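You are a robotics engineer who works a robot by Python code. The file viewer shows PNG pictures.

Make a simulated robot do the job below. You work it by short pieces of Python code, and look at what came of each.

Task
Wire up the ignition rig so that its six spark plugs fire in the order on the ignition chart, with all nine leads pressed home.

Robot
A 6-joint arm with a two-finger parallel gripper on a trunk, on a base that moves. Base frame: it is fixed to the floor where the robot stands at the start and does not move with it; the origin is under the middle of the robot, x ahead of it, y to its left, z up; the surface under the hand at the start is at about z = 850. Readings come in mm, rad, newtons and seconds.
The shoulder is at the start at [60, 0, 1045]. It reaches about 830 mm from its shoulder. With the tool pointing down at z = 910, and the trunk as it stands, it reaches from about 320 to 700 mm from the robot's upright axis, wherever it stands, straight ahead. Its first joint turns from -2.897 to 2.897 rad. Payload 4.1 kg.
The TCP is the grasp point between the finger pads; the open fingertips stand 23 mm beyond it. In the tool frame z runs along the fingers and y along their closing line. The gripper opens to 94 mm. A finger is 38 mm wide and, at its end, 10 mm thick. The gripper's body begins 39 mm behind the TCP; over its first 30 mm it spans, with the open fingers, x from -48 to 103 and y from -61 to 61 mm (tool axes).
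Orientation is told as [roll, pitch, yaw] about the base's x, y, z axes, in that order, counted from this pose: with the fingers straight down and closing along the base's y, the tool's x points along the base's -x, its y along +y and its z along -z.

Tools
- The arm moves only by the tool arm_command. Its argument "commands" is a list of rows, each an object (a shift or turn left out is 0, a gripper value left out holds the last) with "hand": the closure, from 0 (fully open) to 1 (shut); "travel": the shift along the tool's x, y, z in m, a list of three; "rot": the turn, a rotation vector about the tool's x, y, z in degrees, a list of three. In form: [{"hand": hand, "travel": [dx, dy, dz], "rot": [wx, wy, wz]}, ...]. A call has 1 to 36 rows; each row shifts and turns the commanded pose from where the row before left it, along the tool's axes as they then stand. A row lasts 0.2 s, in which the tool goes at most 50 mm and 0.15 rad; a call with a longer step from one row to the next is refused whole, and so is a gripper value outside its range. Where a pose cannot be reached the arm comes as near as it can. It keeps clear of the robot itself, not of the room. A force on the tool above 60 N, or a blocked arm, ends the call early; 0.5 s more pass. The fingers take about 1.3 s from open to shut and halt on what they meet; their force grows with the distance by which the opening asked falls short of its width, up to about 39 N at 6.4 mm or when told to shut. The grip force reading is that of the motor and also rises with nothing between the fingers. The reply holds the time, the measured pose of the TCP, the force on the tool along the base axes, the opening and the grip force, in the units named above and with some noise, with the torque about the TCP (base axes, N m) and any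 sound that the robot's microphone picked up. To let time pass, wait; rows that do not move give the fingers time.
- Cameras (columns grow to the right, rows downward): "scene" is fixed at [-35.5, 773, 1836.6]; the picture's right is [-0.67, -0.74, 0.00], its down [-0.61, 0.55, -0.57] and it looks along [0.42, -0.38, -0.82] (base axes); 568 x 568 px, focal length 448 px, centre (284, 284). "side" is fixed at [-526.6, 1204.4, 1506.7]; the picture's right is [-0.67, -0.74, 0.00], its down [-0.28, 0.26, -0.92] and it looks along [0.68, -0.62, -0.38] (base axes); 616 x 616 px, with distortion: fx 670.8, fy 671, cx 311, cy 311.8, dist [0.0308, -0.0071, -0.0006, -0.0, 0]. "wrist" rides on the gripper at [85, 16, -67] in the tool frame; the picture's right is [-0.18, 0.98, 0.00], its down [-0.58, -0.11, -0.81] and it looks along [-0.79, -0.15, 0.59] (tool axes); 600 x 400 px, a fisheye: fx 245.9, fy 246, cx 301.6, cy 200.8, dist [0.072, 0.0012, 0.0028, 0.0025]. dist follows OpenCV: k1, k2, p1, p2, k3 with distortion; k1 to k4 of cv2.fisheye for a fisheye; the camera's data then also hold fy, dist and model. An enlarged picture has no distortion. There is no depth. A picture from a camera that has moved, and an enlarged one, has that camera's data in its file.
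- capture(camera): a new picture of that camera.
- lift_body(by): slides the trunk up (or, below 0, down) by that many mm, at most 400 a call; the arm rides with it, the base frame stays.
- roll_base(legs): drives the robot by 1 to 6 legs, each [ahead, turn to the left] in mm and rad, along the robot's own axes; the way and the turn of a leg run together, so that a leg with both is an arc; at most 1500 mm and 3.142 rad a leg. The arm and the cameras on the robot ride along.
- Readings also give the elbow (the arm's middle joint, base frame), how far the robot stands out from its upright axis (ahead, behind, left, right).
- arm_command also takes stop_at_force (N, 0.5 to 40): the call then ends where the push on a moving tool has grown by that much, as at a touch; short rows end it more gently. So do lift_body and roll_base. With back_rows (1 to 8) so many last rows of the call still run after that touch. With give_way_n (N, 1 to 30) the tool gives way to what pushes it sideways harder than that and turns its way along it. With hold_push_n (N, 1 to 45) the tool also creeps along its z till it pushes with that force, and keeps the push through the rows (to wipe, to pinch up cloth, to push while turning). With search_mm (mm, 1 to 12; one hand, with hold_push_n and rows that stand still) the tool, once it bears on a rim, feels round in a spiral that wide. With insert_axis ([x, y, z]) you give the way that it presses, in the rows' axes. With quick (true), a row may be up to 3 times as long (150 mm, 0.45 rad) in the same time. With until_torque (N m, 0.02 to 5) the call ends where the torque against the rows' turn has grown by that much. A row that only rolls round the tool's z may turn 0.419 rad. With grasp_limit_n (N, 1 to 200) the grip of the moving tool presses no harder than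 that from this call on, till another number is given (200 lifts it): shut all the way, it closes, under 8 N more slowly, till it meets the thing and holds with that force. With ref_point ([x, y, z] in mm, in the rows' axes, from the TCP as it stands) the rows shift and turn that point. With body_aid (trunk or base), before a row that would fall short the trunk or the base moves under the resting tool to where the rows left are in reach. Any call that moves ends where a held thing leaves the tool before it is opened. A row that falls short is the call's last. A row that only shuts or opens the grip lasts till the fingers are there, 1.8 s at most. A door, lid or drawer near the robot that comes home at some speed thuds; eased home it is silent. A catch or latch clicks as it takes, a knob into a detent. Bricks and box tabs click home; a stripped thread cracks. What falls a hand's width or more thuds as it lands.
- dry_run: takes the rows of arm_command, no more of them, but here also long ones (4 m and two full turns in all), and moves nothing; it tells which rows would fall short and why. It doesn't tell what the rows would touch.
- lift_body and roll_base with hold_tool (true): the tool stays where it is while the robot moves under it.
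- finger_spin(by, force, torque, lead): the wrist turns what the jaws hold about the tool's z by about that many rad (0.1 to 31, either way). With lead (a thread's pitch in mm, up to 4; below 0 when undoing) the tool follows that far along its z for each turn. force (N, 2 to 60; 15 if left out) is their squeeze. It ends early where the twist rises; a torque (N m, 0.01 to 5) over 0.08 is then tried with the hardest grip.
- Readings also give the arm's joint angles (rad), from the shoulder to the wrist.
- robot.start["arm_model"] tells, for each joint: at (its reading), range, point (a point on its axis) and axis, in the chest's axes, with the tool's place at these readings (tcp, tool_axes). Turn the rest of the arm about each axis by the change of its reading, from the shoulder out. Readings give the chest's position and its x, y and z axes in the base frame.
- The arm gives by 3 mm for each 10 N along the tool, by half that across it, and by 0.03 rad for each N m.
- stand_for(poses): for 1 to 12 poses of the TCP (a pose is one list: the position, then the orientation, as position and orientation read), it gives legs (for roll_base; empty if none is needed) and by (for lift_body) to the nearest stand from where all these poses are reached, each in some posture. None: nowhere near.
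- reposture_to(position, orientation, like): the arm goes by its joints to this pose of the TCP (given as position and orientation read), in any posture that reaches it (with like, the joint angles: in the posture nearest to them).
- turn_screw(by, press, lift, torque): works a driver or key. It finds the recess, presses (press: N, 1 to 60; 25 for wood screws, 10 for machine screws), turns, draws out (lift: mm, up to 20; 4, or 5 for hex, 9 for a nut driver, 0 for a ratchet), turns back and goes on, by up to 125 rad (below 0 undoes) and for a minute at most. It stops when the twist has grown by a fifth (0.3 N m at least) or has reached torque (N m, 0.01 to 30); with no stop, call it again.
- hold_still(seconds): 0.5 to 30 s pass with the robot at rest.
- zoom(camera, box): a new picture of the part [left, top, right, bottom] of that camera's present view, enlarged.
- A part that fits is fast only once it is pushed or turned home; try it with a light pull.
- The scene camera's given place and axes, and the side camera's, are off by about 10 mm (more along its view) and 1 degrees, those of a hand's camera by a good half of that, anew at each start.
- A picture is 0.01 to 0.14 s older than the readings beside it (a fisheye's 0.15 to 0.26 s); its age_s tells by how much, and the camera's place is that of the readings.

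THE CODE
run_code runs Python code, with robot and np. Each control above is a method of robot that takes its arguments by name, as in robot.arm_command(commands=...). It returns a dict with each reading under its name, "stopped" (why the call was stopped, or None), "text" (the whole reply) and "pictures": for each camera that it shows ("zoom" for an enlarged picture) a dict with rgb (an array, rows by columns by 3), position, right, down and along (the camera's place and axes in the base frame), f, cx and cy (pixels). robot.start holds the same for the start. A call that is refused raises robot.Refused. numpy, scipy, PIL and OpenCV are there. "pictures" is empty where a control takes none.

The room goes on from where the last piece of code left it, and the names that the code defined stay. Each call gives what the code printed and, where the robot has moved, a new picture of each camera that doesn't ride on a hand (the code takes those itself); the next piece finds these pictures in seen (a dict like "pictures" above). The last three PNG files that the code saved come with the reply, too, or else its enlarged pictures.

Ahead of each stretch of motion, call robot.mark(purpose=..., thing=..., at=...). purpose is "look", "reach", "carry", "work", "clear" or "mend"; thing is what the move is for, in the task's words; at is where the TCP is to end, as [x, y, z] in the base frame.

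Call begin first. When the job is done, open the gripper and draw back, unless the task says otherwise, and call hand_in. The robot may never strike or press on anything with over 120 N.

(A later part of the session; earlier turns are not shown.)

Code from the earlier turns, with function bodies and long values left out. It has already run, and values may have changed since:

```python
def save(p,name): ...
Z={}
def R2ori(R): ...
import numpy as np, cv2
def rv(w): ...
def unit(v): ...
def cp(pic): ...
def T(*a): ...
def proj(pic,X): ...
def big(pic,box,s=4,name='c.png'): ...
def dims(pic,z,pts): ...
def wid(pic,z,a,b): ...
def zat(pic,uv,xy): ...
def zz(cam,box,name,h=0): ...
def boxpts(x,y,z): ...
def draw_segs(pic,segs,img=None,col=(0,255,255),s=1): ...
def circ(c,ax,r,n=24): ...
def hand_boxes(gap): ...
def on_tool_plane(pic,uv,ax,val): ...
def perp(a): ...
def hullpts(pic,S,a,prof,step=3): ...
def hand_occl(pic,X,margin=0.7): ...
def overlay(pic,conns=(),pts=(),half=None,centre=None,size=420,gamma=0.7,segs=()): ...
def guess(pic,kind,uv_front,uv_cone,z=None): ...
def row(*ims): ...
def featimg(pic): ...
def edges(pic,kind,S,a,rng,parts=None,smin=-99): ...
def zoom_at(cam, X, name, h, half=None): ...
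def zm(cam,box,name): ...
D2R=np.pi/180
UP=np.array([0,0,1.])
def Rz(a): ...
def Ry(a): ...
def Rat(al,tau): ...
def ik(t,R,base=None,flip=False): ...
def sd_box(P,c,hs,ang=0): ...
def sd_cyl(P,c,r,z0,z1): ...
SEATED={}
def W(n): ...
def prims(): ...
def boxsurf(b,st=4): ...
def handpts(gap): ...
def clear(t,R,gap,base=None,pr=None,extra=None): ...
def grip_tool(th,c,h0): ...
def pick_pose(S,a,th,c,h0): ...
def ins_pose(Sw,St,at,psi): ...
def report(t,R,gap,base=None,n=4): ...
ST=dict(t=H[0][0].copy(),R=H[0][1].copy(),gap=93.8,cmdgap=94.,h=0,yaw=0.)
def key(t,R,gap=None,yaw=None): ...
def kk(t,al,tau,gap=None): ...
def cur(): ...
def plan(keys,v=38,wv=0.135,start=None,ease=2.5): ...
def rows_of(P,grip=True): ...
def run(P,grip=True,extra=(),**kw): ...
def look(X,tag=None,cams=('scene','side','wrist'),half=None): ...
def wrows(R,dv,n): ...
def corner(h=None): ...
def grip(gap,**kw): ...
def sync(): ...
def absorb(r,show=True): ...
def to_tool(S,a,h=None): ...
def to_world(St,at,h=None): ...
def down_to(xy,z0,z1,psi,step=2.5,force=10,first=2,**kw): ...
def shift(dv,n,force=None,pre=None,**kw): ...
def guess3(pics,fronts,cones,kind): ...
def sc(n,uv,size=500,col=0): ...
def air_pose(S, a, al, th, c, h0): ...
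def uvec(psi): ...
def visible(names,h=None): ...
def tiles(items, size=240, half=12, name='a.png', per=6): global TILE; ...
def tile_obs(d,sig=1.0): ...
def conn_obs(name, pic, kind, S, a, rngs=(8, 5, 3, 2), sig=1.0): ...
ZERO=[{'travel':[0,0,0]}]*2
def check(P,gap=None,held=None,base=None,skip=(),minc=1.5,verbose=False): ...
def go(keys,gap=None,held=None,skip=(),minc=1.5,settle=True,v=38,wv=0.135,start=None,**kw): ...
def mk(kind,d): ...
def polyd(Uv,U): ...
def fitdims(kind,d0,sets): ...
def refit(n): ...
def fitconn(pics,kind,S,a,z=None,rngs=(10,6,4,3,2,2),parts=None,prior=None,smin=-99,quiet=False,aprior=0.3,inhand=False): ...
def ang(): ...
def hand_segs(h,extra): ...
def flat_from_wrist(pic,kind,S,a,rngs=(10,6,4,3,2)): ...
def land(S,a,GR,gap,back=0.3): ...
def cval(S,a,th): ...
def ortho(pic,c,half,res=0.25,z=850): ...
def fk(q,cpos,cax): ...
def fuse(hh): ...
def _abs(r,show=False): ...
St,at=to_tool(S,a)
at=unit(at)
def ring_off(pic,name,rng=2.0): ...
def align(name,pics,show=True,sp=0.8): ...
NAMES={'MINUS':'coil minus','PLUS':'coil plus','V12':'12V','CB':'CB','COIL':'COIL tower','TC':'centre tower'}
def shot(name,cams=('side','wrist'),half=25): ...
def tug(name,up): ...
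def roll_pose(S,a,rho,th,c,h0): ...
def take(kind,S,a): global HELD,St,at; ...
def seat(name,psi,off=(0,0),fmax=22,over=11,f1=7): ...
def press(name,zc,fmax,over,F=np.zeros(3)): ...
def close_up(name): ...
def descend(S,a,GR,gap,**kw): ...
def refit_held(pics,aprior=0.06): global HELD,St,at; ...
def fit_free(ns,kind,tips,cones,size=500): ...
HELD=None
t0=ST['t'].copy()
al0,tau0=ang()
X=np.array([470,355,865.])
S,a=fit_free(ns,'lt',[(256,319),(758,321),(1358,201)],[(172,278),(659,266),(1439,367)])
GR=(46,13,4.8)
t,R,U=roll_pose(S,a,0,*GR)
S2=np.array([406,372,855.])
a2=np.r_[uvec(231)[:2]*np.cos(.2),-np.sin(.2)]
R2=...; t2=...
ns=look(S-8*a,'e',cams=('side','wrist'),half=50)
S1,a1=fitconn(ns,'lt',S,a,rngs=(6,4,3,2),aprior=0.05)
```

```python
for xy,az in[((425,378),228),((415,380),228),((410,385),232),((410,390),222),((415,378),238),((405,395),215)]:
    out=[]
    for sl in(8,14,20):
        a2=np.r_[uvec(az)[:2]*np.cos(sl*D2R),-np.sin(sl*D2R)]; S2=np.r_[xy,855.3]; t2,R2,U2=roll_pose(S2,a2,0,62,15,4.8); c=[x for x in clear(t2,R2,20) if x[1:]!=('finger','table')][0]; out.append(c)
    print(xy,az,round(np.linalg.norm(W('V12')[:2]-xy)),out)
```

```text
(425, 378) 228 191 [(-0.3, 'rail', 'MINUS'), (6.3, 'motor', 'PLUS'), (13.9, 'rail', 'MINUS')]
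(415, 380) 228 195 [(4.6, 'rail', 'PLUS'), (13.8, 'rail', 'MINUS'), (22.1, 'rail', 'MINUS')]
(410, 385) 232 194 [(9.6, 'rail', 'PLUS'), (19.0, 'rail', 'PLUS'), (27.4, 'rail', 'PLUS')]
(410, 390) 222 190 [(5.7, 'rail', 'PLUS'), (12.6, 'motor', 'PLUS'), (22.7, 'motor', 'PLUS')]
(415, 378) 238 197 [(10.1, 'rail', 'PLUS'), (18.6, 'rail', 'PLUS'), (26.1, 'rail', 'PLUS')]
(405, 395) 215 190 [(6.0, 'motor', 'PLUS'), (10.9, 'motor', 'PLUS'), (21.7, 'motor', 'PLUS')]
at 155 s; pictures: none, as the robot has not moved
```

```python
S=(S+S1)/2; a=unit(a+a1); t,R,U=roll_pose(S,a,0,*GR)
r=go([key(t,R,20)],v=6,minc=0.5,stop_at_force=4,settle=False); take('lt',S,a)
S2=np.array([411,383,854.9]); a2=np.r_[uvec(233)[:2]*np.cos(.3),-np.sin(.3)]
th=np.degrees(np.arctan2(at[2],at[0])); c_,h_,_=cval(*to_world(St,at),th); t2,R2,U2=roll_pose(S2,a2,0,th,c_,h_)
robot.mark(purpose='mend',thing='red lead free plug, drawn clear of the jack blocks for a regrip',at=[float(x) for x in t2])
km=(cur()+key(t2,R2,0))/2; km[2]+=6
r=go([km,key(t2,R2)],gap=9.4,held=HELD,v=16,skip=[('held','table')],minc=1,settle=False,stop_at_force=4)
grip(21); HELD=None; S,a=to_world(St,at)
ns=look(S-8*a,'e',half=50)
S1,a1=fitconn(ns[1:],'lt',S,a,rngs=(14,10,6,4,3,2),aprior=0.2)
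save(row(*[overlay(n,[('lt',S1,a1)],size=400,centre=S-8*a,half=30) for n in ns]),'a.png')
```

```text
rows 5 d 482..486 j6 67..68 |j5| 5 |j7| 8 step [0. 1. 0. 0. 1. 0.] finger-board:4.2@5 finger-table:5.9@5 motor-c_MINUS:6.4@5 motor-MINUS:7.9@5 motor-PLUS:10.9@5 rail-MINUS:14.4@5
h 68 t 156.1 pos [463.2 378.1 883.4] rd [2.  0.1 0.1] ori [ 0.01 23.51 30.21] F [-0.5, -0.7, 0.5] M [0.01, 0.03, -0.03] gap 20.5 stop None {}
   err [-0.9  0.6 -1.1] [-0.15  0.26 -0.06]
h 69 t 156.9 pos [463.2 378.3 883.7] rd [ 1.9  0.  -0.1] ori [ 0.09 23.03 30.22] F [-0.3, 0.0, 0.1] M [0.03, 0.04, -0.01] gap 9.0 stop None {'mean force': [-0.04, -0.13, -0.12]}
rows 6 d 452..485 j6 66..67 |j5| 14 |j7| 18 step [2. 1. 2. 2. 1. 3.] held-table:-0.3@0 finger-table:3.1@6 held-board:4.7@0 finger-board:6.8@0 motor-MINUS:7.3@0 motor-c_MINUS:7.5@0
h 70 t 159.5 pos [416.3 388.5 882.3] rd [ 1.1 -0.5 -0.7] ori [-0.34 29.45 52.93] F [0.3, -0.6, -0.1] M [0.04, -0.02, 0.01] gap 9.0 stop None {}
   err [ 0.7 -0.6 -0.1] [-0.45 -0.03  0.1 ]
h 71 t 160.2 pos [416.5 388.7 882. ] rd [ 0.9 -0.5 -0.6] ori [-0.36 29.5  52.89] F [-0.2, -0.4, 0.0] M [-0.01, 0.04, 0.01] gap 21.1 stop None {'mean force': [0.22, -0.04, -0.02]}
lt S [410.4 382.8 859.5] a [-0.819 -0.527  0.228] az 212.8 n [1, 217] med 0.15
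at 161 s; pictures: scene, side, a.png
```

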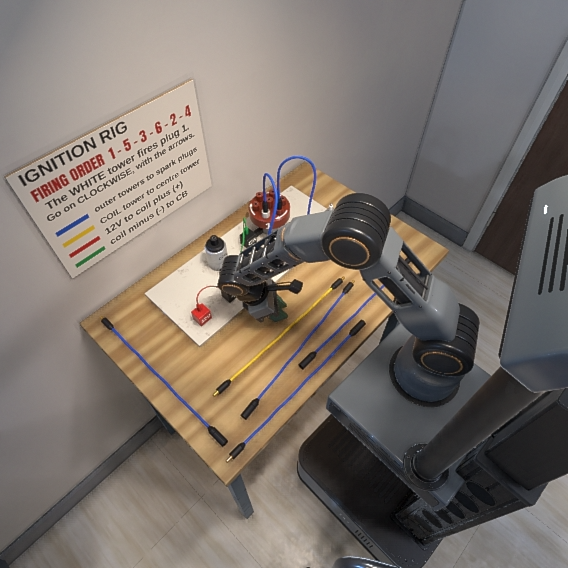

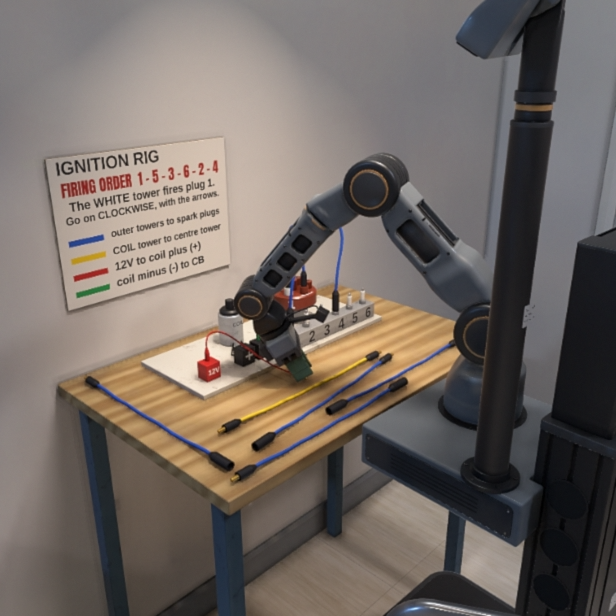

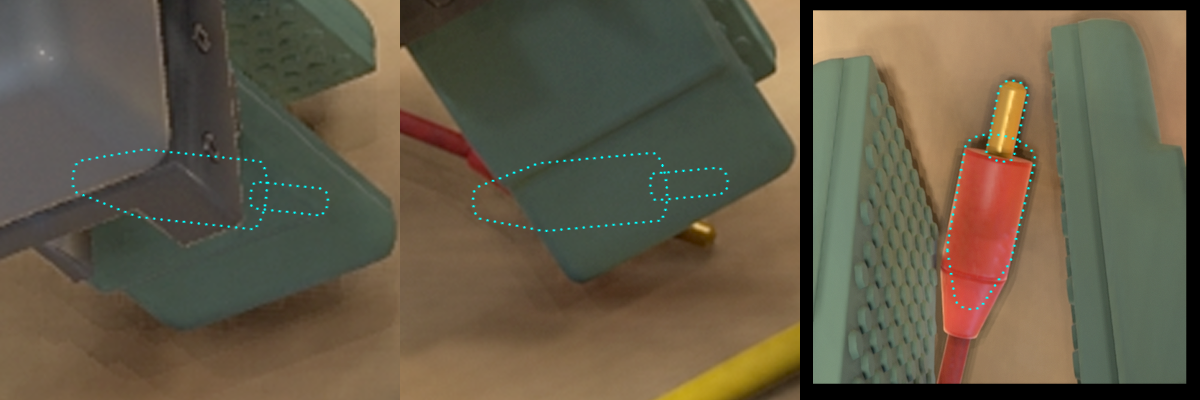

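```python
def unov(pic,uv,centre,half,size,col):
    c=proj(pic,centre); dist=(np.asarray(centre)-cp(pic)[0])@cp(pic)[1][:,2]; hp=half*Z[pic]['f']/dist; s=size/(2*hp)
    return c-hp+(np.array(uv,float)-[col*size,0])/s
cc=S-8*a
S1,a1=guess3(ns[1:],[unov(ns[1],(713,238),cc,30,400,1),unov(ns[2],(1014,82),cc,30,400,2)],[unov(ns[1],(471,157),cc,30,400,1),unov(ns[2],(959,336),cc,30,400,2)],'lt'); print(S1,a1)
S1,a1=fitconn(ns[1:],'lt',S1,a1,rngs=(4,3,2),aprior=0.01)
save(row(*[overlay(n,[('lt',S1,a1)],size=400,centre=cc,half=30) for n in ns[1:]]),'a.png')
t,R,U=roll_pose(S1,a1,0,62,15,4.8); report(t,R,20,n=5)
```

```text
len 39.3
[412.268 383.807 854.531] [-0.822 -0.523 -0.224]
lt S [412.  383.9 855.5] a [-0.823 -0.518 -0.232] az 212.2 n [11, 260] med 0.19 
 t [429. 395. 884.] d 524 q [-22.  50.  86.  -6.  92.  -6.] [(3.7, 'motor', 'PLUS'), (4.3, 'finger', 'table'), (11.3, 'rail', 'c_MINUS'), (12.2, 'rail', 'MINUS'), (14.7, 'neck', 'PLUS')]
at 161 s; pictures: a.png
```

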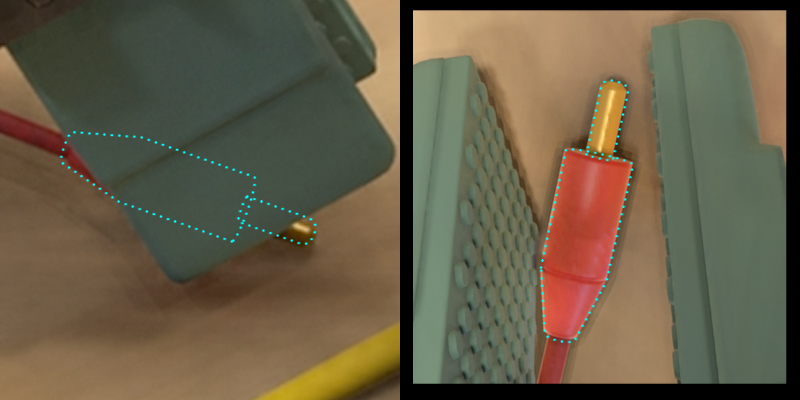

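```python
S=(S1+[412.27,383.8,854.5])/2; a=a1; m=S-14*a; a2=np.r_[uvec(220)[:2]*np.sqrt(1-a[2]**2),a[2]]; S2=m+14*a2
GR=(62,15,5.2); t,R,U=roll_pose(S2,a2,0,*GR)
robot.mark(purpose='reach',thing='red lead free plug',at=[float(x) for x in t])
r=go([key(t,R,21)],v=8,wv=0.08,minc=1,stop_at_force=4)
cc=S-8*a; ns=look(cc,'e',cams=('side','wrist'),half=50)
S1,a1=fitconn(ns,'lt',S,a,rngs=(8,6,4,3,2),aprior=0.03); print(cval(S1,a1,62),to_tool(S1,a1))
save(row(*[overlay(n,[('lt',S1,a1)],size=400,centre=cc,half=30) for n in ns]),'a.png')
```

```text
rows 8 d 453..520 j6 66..91 |j5| 14 |j7| 17 step [0. 2. 3. 1. 4. 1.] finger-table:2.5@0 motor-PLUS:7.1@8 rail-MINUS:11.4@8 motor-board:15.7@8 neck-PLUS:16.5@8 rail-PLUS:17.8@8
h 72 t 162.9 pos [428.8 396.  883.2] rd [1.2 0.9 0.8] ori [ 0.51 48.4  40.57] F [-0.8, -0.7, -0.4] M [0.01, -0.04, 0.01] gap 21.1 stop None {'mean force': [-0.01, 0.12, 0.34]}
   err [-0.1  0.5  0.3] [0.39 0.05 0.19]
lt S [413.5 384.3 854.7] a [-0.85  -0.425 -0.311] az 206.6 n [37, 293] med 0.28 
(np.float64(13.4), np.float64(5.5), np.float64(0.7)) (array([-8.474,  0.742, 33.342]), array([0.38 , 0.222, 0.898]))
at 163 s; pictures: scene, side, a.png
```

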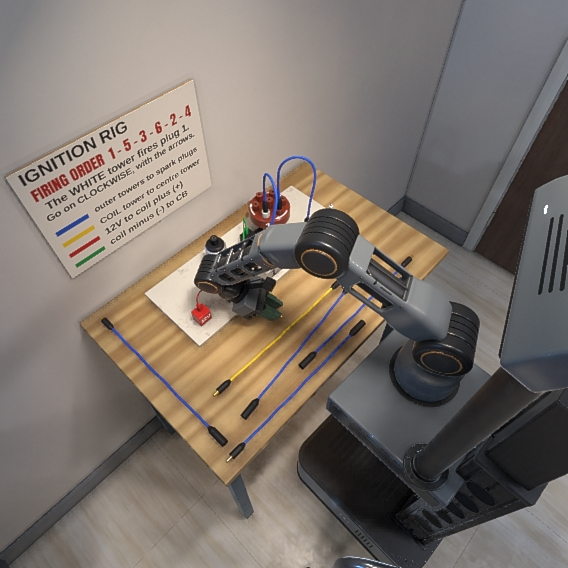

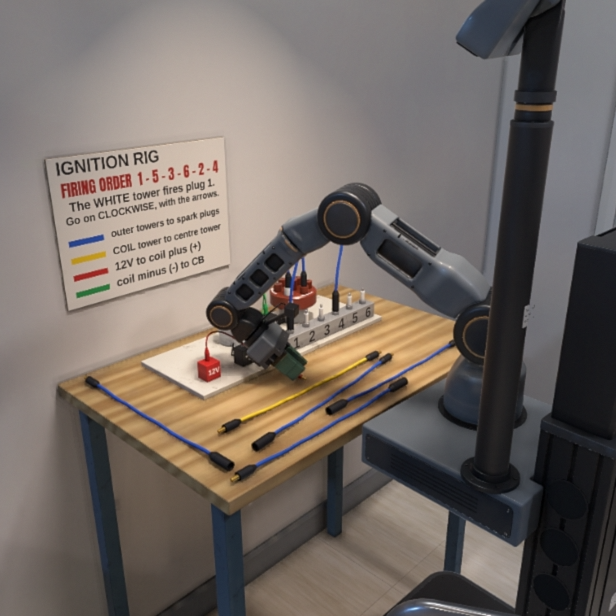

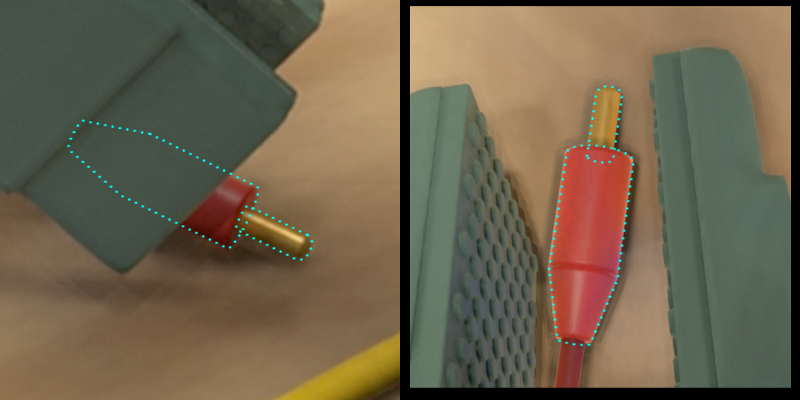

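```python
take('lt',S1,a1); cc=S1-8*a1; ns=look(cc,'e',cams=('side','wrist'),half=50); refit_held(ns,aprior=0.08)
save(row(*[overlay(n,[('lt',*to_world(St,at))],size=400,centre=cc,half=30) for n in ns]),'a.png')
t2,R2=ins_pose(W('PLUS'),St,at,184); report(t2,R2,9)
```

```text
h 73 t 163.9 pos [427.6 395.7 882.9] rd [ 1.1 -0.5  0.2] ori [ 0.59 48.38 40.62] F [0.4, 0.5, -0.1] M [-0.02, 0.01, 0.04] gap 9.1 stop None {'mean force': [-0.02, -0.12, 0.02]}
lt S [413.4 384.  855.1] a [-0.727 -0.631 -0.27 ] az 221.0 n [41, 81] med 0.16 ('tool', array([-8.58 ,  0.013, 32.241]), array([ 0.438, -0.015,  0.899]))
was [-8.47  0.   33.34] [0.389 0.    0.921]
 t [517. 439. 925.] d 418 q [-23.  25. 113. -29.  20.  47.] [(0.4, 'finger', 'PLUS'), (13.0, 'finger', 'MINUS'), (23.5, 'finger', 'c_MINUS'), (34.3, 'finger', 'board')]
at 164 s; pictures: scene, side, a.png
```

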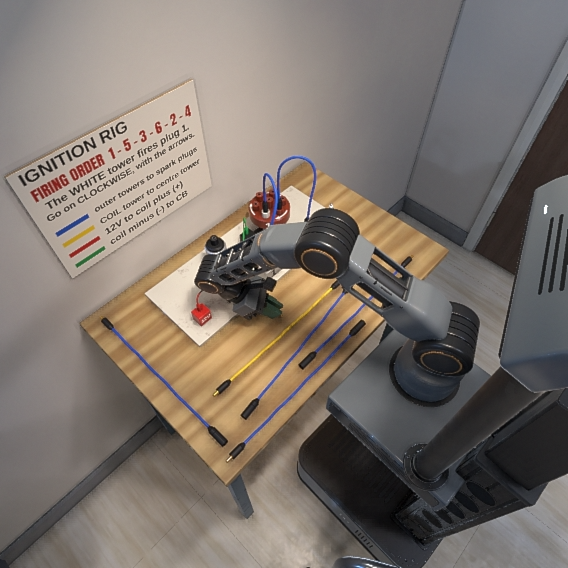

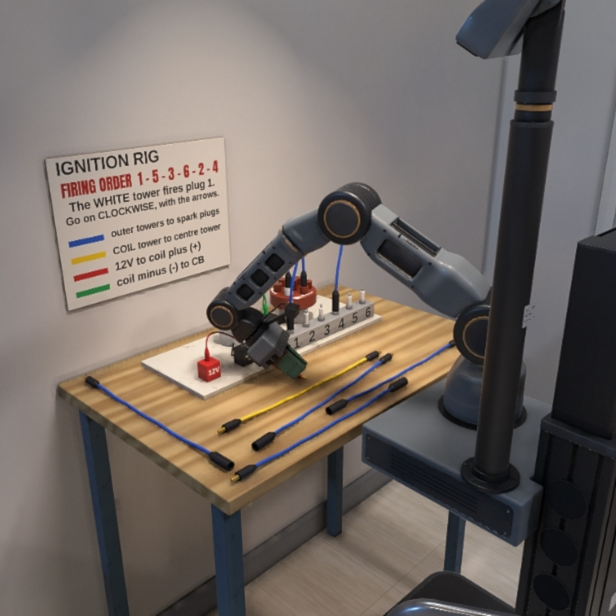

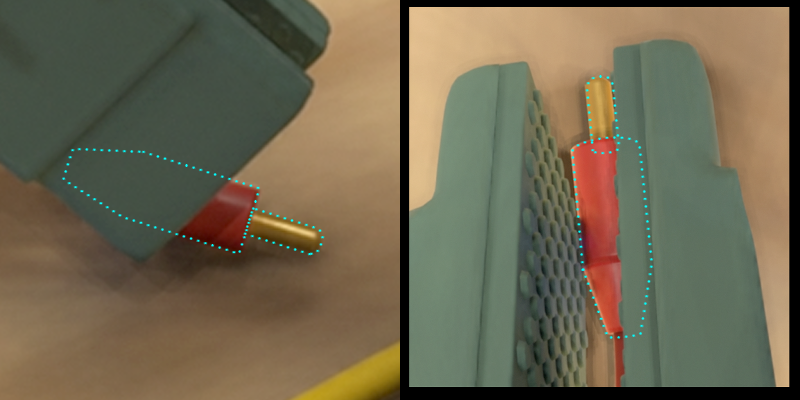

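```python
at=unit(at+[-0.015,0,0]); HELD=('lt',St,at)
PSI=184; t,R=ins_pose(W('PLUS')+(11.2+6)*UP,St,at,PSI); t0=ST['t'].copy(); al0,tau0=ang()
robot.mark(purpose='carry',thing='red lead plug to coil plus',at=[float(x) for x in t])
keys=[kk(t0+[10,10,45],al0-3,tau0-12),kk([465,425,965],198,0),kk(t+[-16,-2,14],185,-21),key(t,R)]
r=go(keys,gap=9.4,held=HELD,wv=0.125,skip=[('held','table')])
ns=look(W('PLUS')+10*UP); d=align('PLUS',ns[1:])
```

```text
rows 14 d 422..519 j6 23..91 |j5| 24 |j7| 42 step [ 1.  5.  3.  7.  7. 10.] held-table:0.2@0 finger-table:3.3@0 held-PLUS:5.9@14 motor-PLUS:8.5@0 rail-MINUS:12.3@0 finger-PLUS:15.4@14
h 74 t 167.2 pos [516.9 440.9 943.5] rd [ 0.8  1.3 -0. ] ori [  0.26 -25.07   3.96] F [0.1, -0.4, -0.2] M [0.01, 0.03, 0.04] gap 9.1 stop None {'mean force': [-0.4, -0.08, -0.16]}
   err [-0.9  1.5  0.7] [0.22 0.16 0.07]
si74 hole mm [-0.35 -0.1 ] tip mm [-0.06 -0.19]
wr74 hole mm [-0.05  0.3 ] tip mm [-0.1   0.14]
hole_eff - W [ 0.35  0.04 -0.05]  move [ 1.38 -1.66 -7.66]
at 167 s; pictures: scene, side, a.png
```

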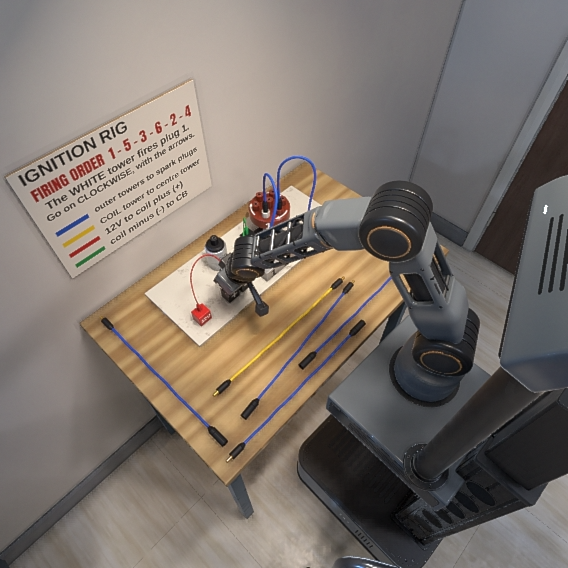

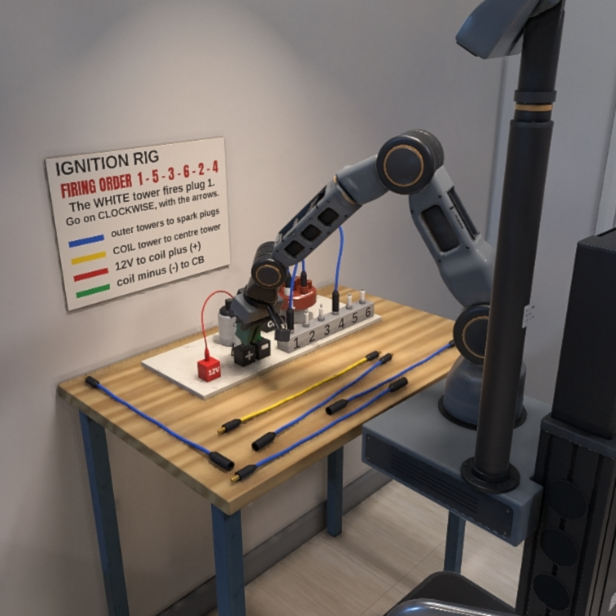

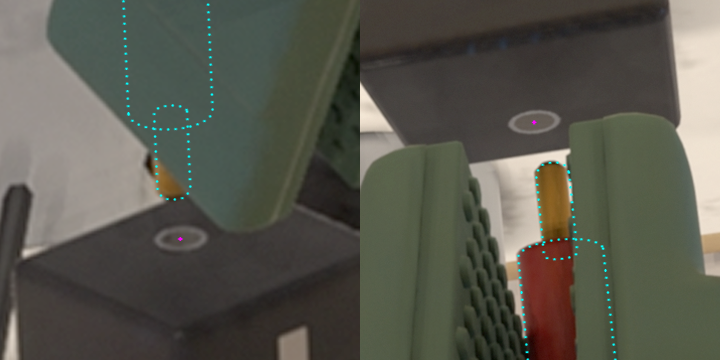

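```python
ok=seat('PLUS',PSI,off=(0.05,0.0),fmax=17,over=7); close_up('PLUS')
```

```text
h 75 t 169.0 pos [519.3 439.1 932. ] rd [ 0.9 -0.   0.4] ori [  0.07 -25.53   4.17] F [-2.2, 1.8, 4.9] M [0.07, 0.01, 0.07] gap 9.1 stop None {}
   err [ 1.4 -0.2  1.8] [ 0.09 -0.31  0.2 ]
   S [540.8 440.8 906.6]
h 76 t 170.7 pos [519.  438.2 925. ] rd [1.2 1.8 0.1] ori [ -0.1  -26.3    3.92] F [-4.7, 0.7, 15.7] M [0.02, -0.27, 0.02] gap 9.1 stop None {'heard': 'snap'}
   S [540.9 439.7 899.9]
   seat z target 900.1 over 6.8
at 171 s; pictures: scene, side, a.png
```

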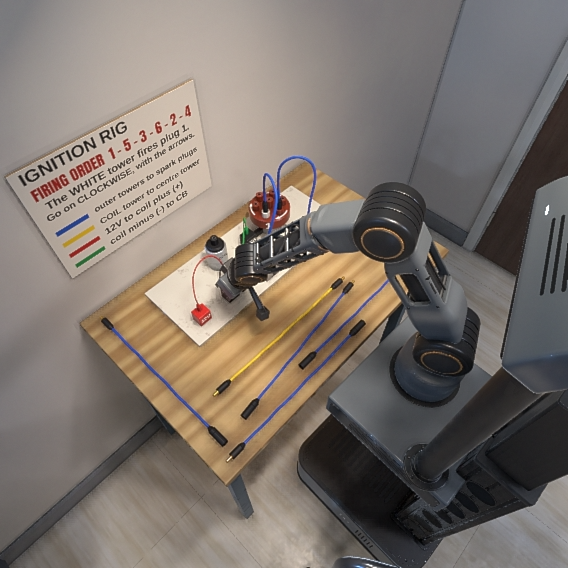

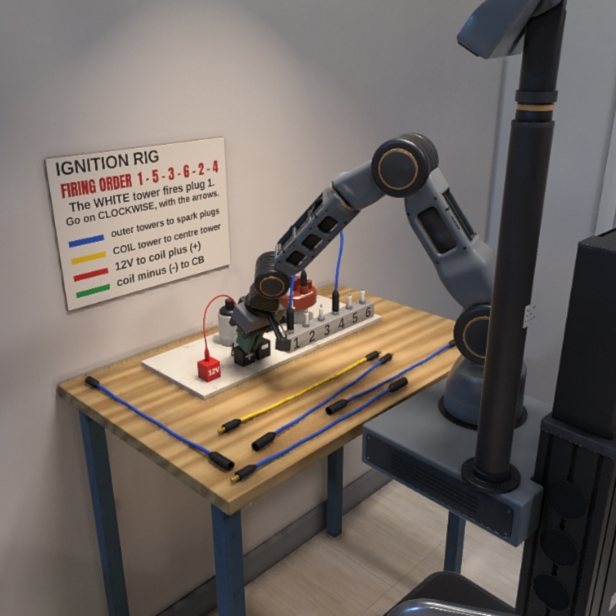

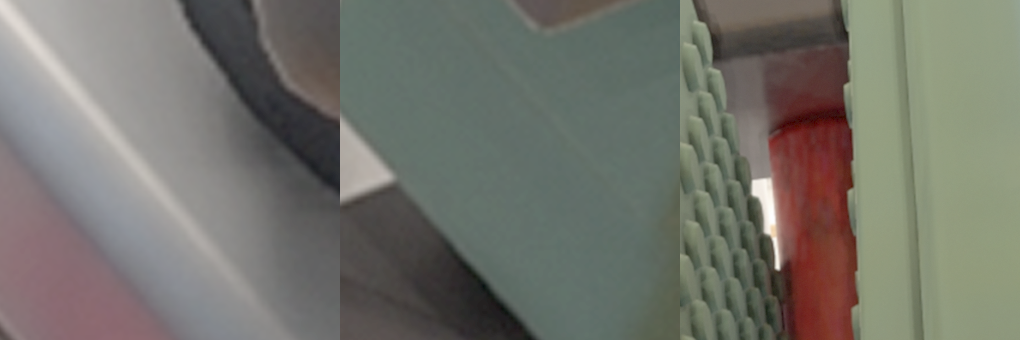

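```python
tug('PLUS',ST['over']+0.8); HELD=None
t0=ST['t'].copy(); al0,tau0=ang()
S,a=refit('Y2'); a=unit([a[0],a[1],0]); S[2]=857.5; GR=(53,23,6.6)
t,R,al=pick_pose(S,a,*GR); report(t,R,25)
robot.mark(purpose='clear',thing='red lead in coil plus',at=[440,400,990])
grip(19)
robot.mark(purpose='reach',thing='yellow lead plug',at=[float(x) for x in t])
r=go([kk(t0+32*uvec(al0)+30*UP,al0,tau0+3),kk([425,370,990],215,5,25),kk(t+[0,20,70],265,43),kk(t+[0,0,26],al,GR[0])],skip=[('finger','PLUS')])
ns=look(S-12*a,'e',cams=('wrist',),half=65); S,a,C=flat_from_wrist(ns[0],'ht',S,a)
zz('side',[185,275,305,395],'tmp',ST['h'])
save(row(overlay(ns[0],[('ht',S,a)],size=400),overlay('tmp',size=400)),'a.png')
```

```text
h 77 t 172.0 pos [519.3 439.2 925.2] rd [1.2 0.8 0.2] ori [ -0.09 -25.63   4.02] F [0.5, 4.0, 0.8] M [0.13, -0.09, 0.05] gap 9.1 stop None {'mean force': [0.15, 3.3, 0.99]}
   rose 0.0
 t [377. 222. 880.] d 325 q [-18.  30. 133. -63.  59. -19.] [(0.9, 'finger', 'table'), (19.7, 'motor', 'table'), (32.6, 'rail', 'table'), (52.1, 'neck', 'table')]
h 78 t 172.8 pos [519.3 437.2 924.5] rd [0.2 0.6 0.4] ori [ -0.47 -25.23   4.05] F [0.2, -1.2, -0.3] M [-0.04, 0.01, -0.03] gap 19.0 stop None {'mean force': [-0.34, 1.66, 0.49]}
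rows 19 d 322..421 j6 21..67 |j5| 61 |j7| 46 step [ 2.  5.  3. 10.  7. 14.] finger-PLUS:-1.0@0 finger-c_PLUS:2.1@0 finger-MINUS:5.6@0 finger-c_MINUS:16.2@0 finger-table:26.9@19 finger-board:33.5@0
h 79 t 177.1 pos [377.1 222.8 905.1] rd [0.4 0.4 0. ] ori [-0.02 52.7  94.28] F [0.5, 0.4, 0.0] M [-0.02, -0.01, 0.01] gap 25.1 stop None {'mean force': [-0.19, -0.43, -0.11]}
   err [-0.2  0.8 -0.8] [0.3  0.01 0.07]
flat [380.1 191.8 857.5] fit z 859.4 len 27.9 az -86.5 shift [ 0.7 -0.3  0. ]
at 177 s; pictures: scene, side, a.png
```

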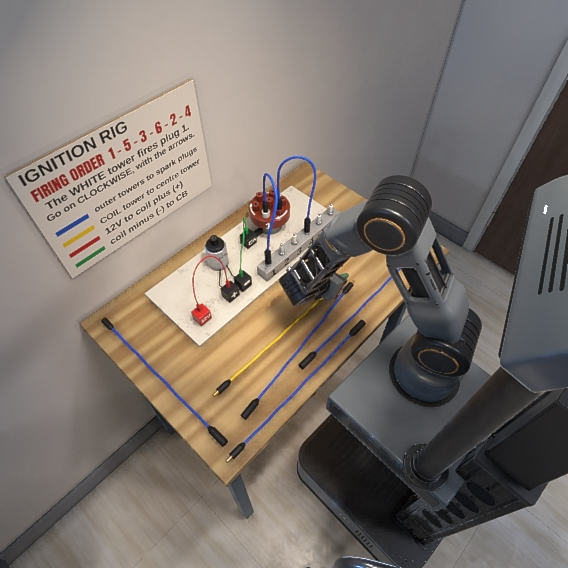

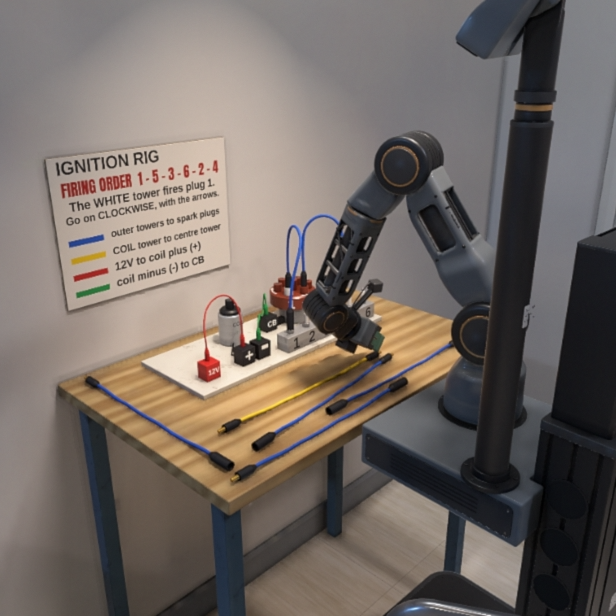

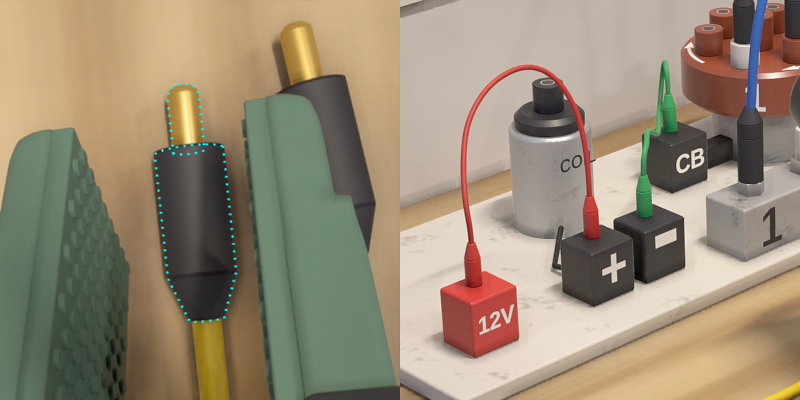

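```python
descend(S,a,GR,22); take('ht',S,a); print(HELD)
PSI=184; t,R=ins_pose(W('COIL')+(14.5+7)*UP,St,at,PSI); t0=ST['t'].copy(); al0,tau0=ang()
robot.mark(purpose='carry',thing='yellow lead plug to the COIL tower',at=[float(x) for x in t])
keys=[kk(t0+[4,14,50],al0-3,tau0-8),kk([435,350,1000],222,5),kk([530,390,1045],190,-25),kk(t+[-28,-1,16],184,-35),key(t,R)]
r=go(keys,gap=14.6,held=HELD,skip=[('held','table')])
ns=look(W('COIL')+10*UP); refit_held(ns[1:],aprior=0.03); d=align('COIL',ns[1:])
```

```text
rows 7 d 321..328 j6 60..61 |j5| 63 |j7| 24 step [0. 1. 0. 0. 0. 1.] finger-table:0.9@7 motor-table:19.7@7 rail-table:32.6@7 neck-table:52.1@7 rail-board:74.2@7 wrist-table:86.4@7
h 80 t 180.0 pos [379.1 221.5 880.8] rd [1.2 0.5 0.5] ori [-0.17 53.41 93.22] F [0.2, 0.1, -0.2] M [-0.01, 0.01, 0.02] gap 22.4 stop None {'mean force': [0.24, -0.03, 0.04]}
   err [ 0.8 -0.1  0.9] [-0.4  -0.13 -0.17]
corner [379.6 214.4 851.8] c,h0,y (np.float64(22.6), np.float64(5.7), np.float64(0.8))
h 81 t 180.7 pos [379.  221.5 880.8] rd [1.2 0.6 0.5] ori [-0.16 53.45 93.22] F [0.2, 0.2, 0.7] M [0.0, 0.02, -0.04] gap 14.5 stop None {'mean force': [-0.43, 0.11, 0.39]}
('ht', array([-0.941,  0.   , 37.772]), array([0.596, 0.   , 0.803]))
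rows 20 d 328..482 j6 22..65 |j5| 63 |j7| 41 step [ 1.  6.  4.  9.  7. 10.] held-table:-0.0@0 finger-table:1.8@0 held-COIL:7.0@20 motor-table:20.0@0 finger-COIL:26.4@20 held-coil:29.0@20
h 82 t 185.2 pos [ 619.1  396.  1015.9] rd [ 0.7 -0.2  0. ] ori [  0.06 -36.6    4.19] F [0.0, -0.6, -0.5] M [-0.04, -0.01, -0.02] gap 14.5 stop None {'mean force': [0.1, -0.22, -0.1]}
   err [-0.5 -0.5 -0.4] [ 0.05 -0.    0.22]
ht S [643.  397.4 986. ] a [ 0.019  0.004 -1.   ] az 13.0 n [17, 129] med 0.2 ('tool', array([-1.388, -0.419, 38.247]), array([0.581, 0.002, 0.814]))
was [-0.94  0.   37.77] [0.596 0.    0.803]
si82 hole mm [-2. -2.] tip mm [0.29 0.  ]
wr82 hole mm [0.05 1.95] tip mm [-0.38  0.08]
hole_eff - W [2.74 0.21 1.04]  move [ 2.4   0.47 -6.42]
at 185 s; pictures: scene, side, a.png
```

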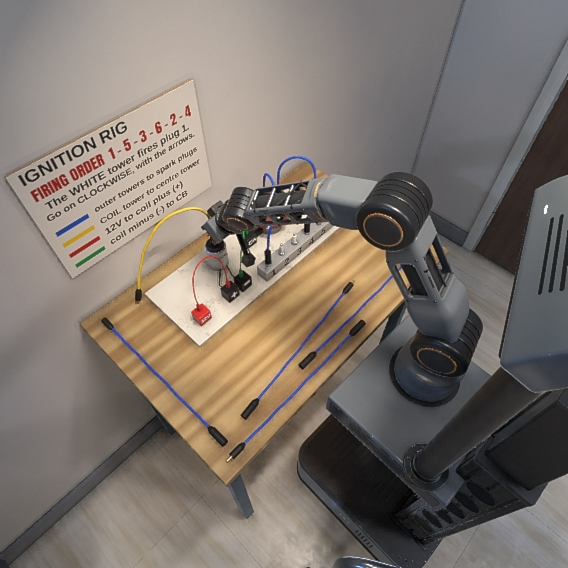

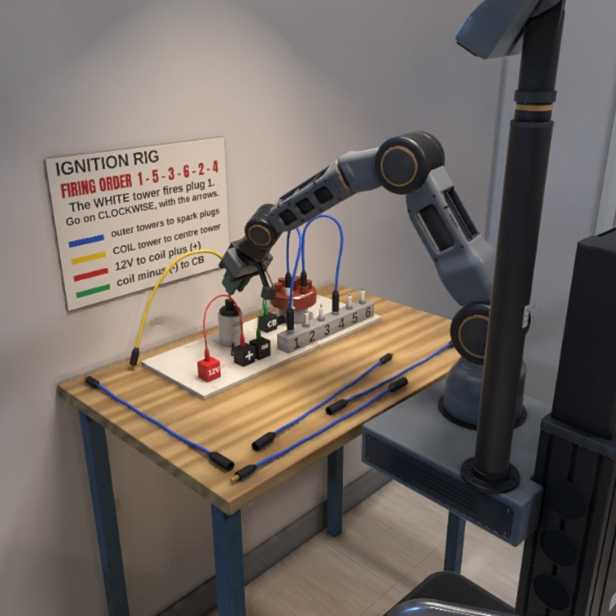

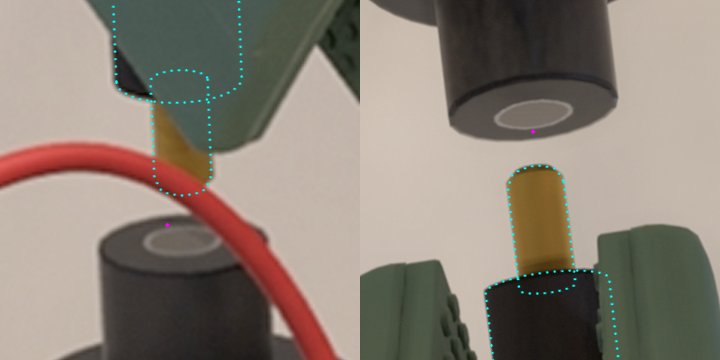

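```python
ok=seat('COIL',PSI,off=(0.3,0.55),fmax=23,over=9,f1=9); close_up('COIL')
```

```text
h 83 t 187.2 pos [ 620.   397.3 1007.2] rd [1.2 1.3 0.7] ori [  0.26 -36.16   3.61] F [-0.6, -1.2, 6.4] M [-0.04, -0.15, -0.04] gap 14.5 stop None {}
   err [0.2 0.3 5.4] [ 0.25 -0.62 -0.24]
   S [643.6 399.  977.1]
h 84 t 189.4 pos [619.8 396.3 995.7] rd [1.3 0.4 0.8] ori [  0.12 -36.53   3.6 ] F [0.7, -1.4, 9.3] M [-0.08, -0.27, -0.03] gap 14.5 stop None {'heard': 'snap'}
   S [643.6 397.8 965.8]
   seat z target 965.0 over 9.8
at 189 s; pictures: scene, side, a.png
```

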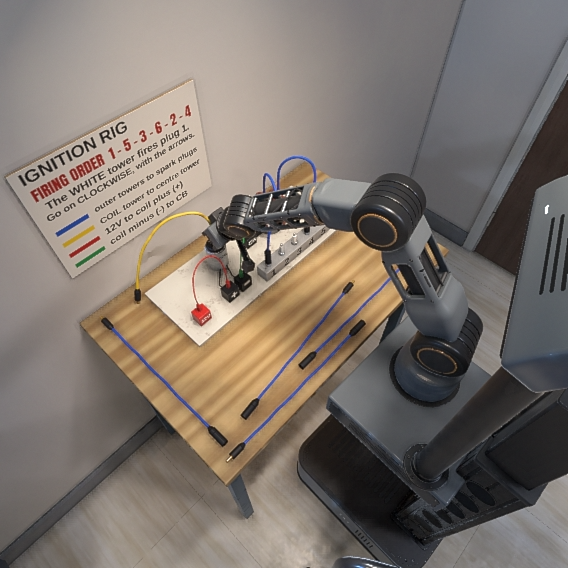

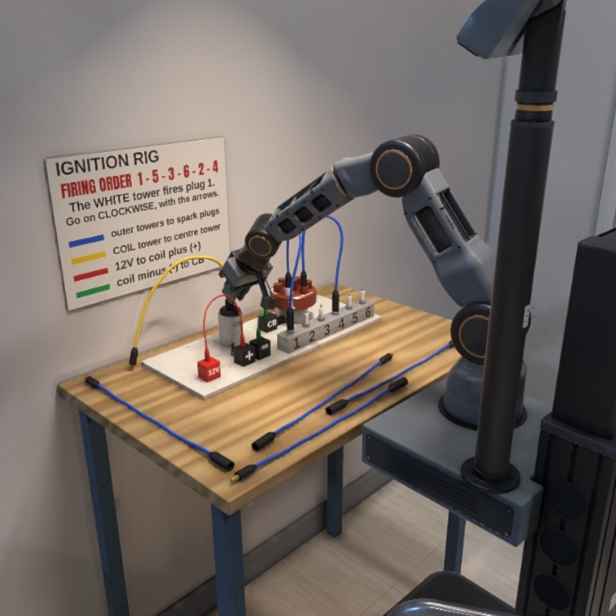

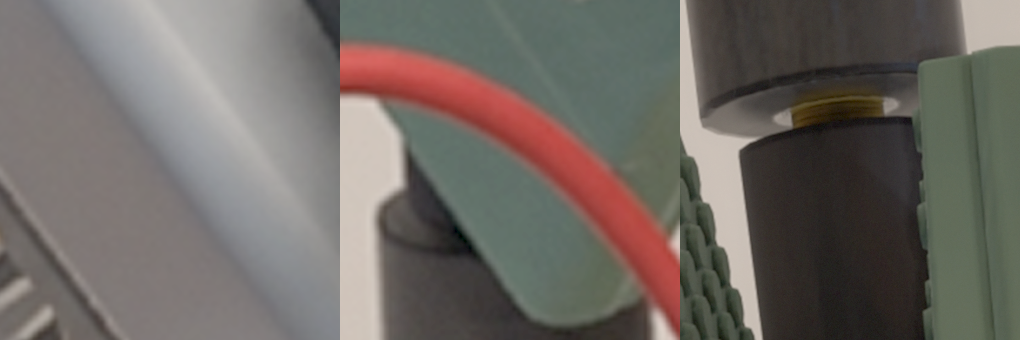

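```python
r=robot.arm_command(commands=ZERO); absorb(r); print(to_world(St,at)[0]); close_up('COIL')
```

```text
h 85 t 189.8 pos [619.8 396.2 995.5] rd [1.3 0.4 0.8] ori [  0.13 -36.52   3.6 ] F [1.1, -1.4, 9.3] M [-0.1, -0.27, -0.08] gap 14.5 stop None {'mean force': [1.02, -1.78, 9.65]}
[643.624 397.813 965.629]
at 190 s; pictures: scene, side, a.png
```

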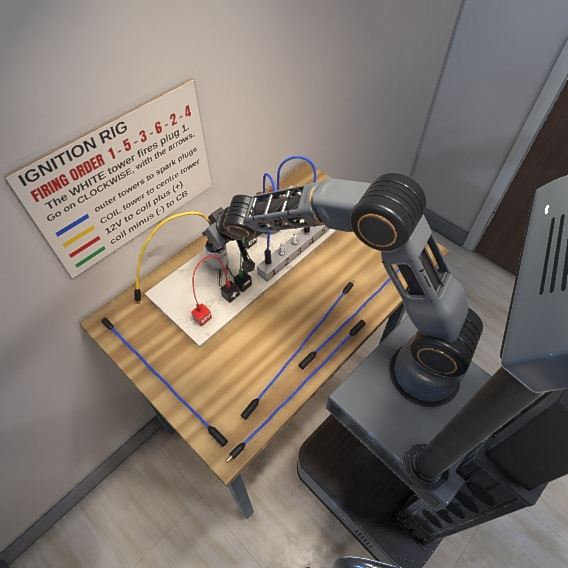

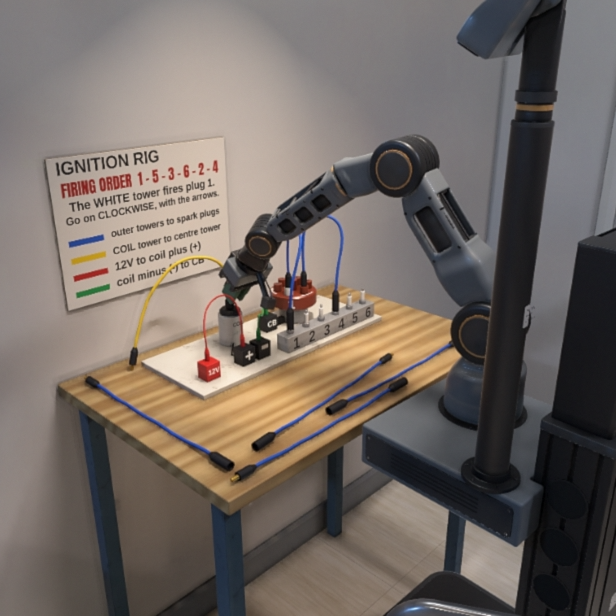

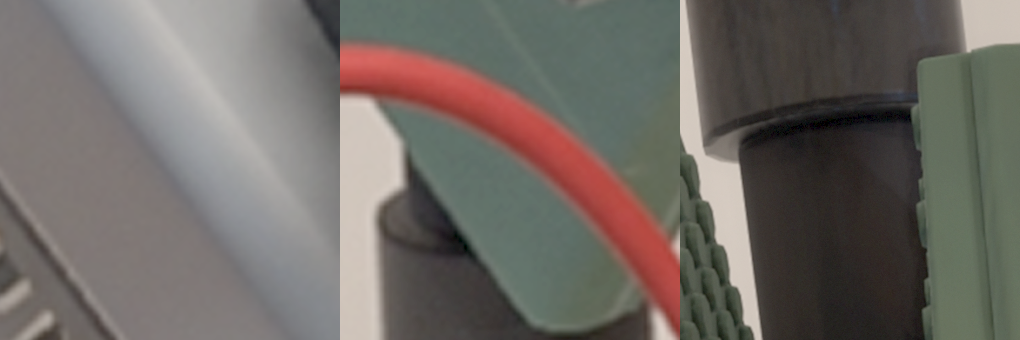

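```python
def tug(name):
    robot.mark(purpose='work',thing='light pull on the lead in '+NAMES[name],at=[float(x) for x in ST['t']+[0,0,1]])
    z0=to_world(*HELD[1:])[0][2]; F0=ST['r']['wrist_force'][2]; up=max(F0,0)*0.42+2.0
    r=robot.arm_command(commands=wrows(ST['R'],[0,0,up],4)+ZERO); absorb(r); F1=r['mean force'][2]
    if F1>-1.0:
        k=np.clip((F0-F1)/up,1.0,2.5); r=robot.arm_command(commands=wrows(ST['R'],[0,0,min((F1+3)/k,4.5)],2)+ZERO); absorb(r)
    z=to_world(*HELD[1:])[0][2]; print('   rose %.1f'%(z-z0)); assert z-z0<1.6; SEATED[name]=HELD[0]
tug('COIL'); HELD=None
robot.mark(purpose='clear',thing='yellow lead in the COIL tower',at=[560,470,1075])
grip(25); t0=ST['t'].copy(); al0,tau0=ang()
r=go([kk(t0+34*uvec(al0)+30*UP,al0,tau0+2),kk([565,470,1075],184,-25,36)],skip=[('finger','c_COIL')])
X=np.array([690,625,880.]); ns=look(X,'e',cams=('scene','side'),half=40)
save(row(*[overlay(n,[],size=500) for n in ns]),'a.png')
```

```text
h 86 t 191.1 pos [620.2 396.7 995.7] rd [1.4 0.1 0.8] ori [  0.05 -35.77   3.69] F [-0.4, -2.7, -0.2] M [-0.13, -0.03, -0.06] gap 14.5 stop None {'mean force': [-0.23, -3.6, 0.14]}
h 87 t 192.0 pos [619.9 395.9 996.1] rd [0.6 0.6 0.2] ori [  0.1  -35.54   3.69] F [-0.3, -2.3, -2.8] M [-0.04, 0.01, -0.03] gap 14.5 stop None {'mean force': [-0.4, -0.76, -2.14]}
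   rose 0.2
h 88 t 192.8 pos [619.3 397.1 997.3] rd [1.2 1.5 0.4] ori [  0.1  -35.54   3.66] F [-0.7, 0.2, 0.3] M [-0.02, 0.02, 0.01] gap 25.7 stop None {'mean force': [0.18, -0.77, -1.78]}
rows 6 d 465..512 j6 21..46 |j5| 21 |j7| 31 step [4. 4. 5. 4. 8. 3.] finger-c_COIL:4.4@0 finger-COIL:13.3@0 finger-coil:24.5@0 rail-c_COIL:44.1@0 motor-c_COIL:51.9@0 cam-c_MINUS:67.7@0
h 89 t 194.9 pos [ 564.3  470.1 1074.3] rd [ 0.9  1.7 -0.3] ori [ -0.03 -25.12   4.08] F [-0.6, -0.6, 0.2] M [0.0, -0.01, 0.01] gap 39.3 stop None {'mean force': [0.18, 0.42, 0.22]}
   err [-0.7  0.1 -0.7] [-0.02 -0.12  0.07]
at 195 s; pictures: scene, side, a.png
```

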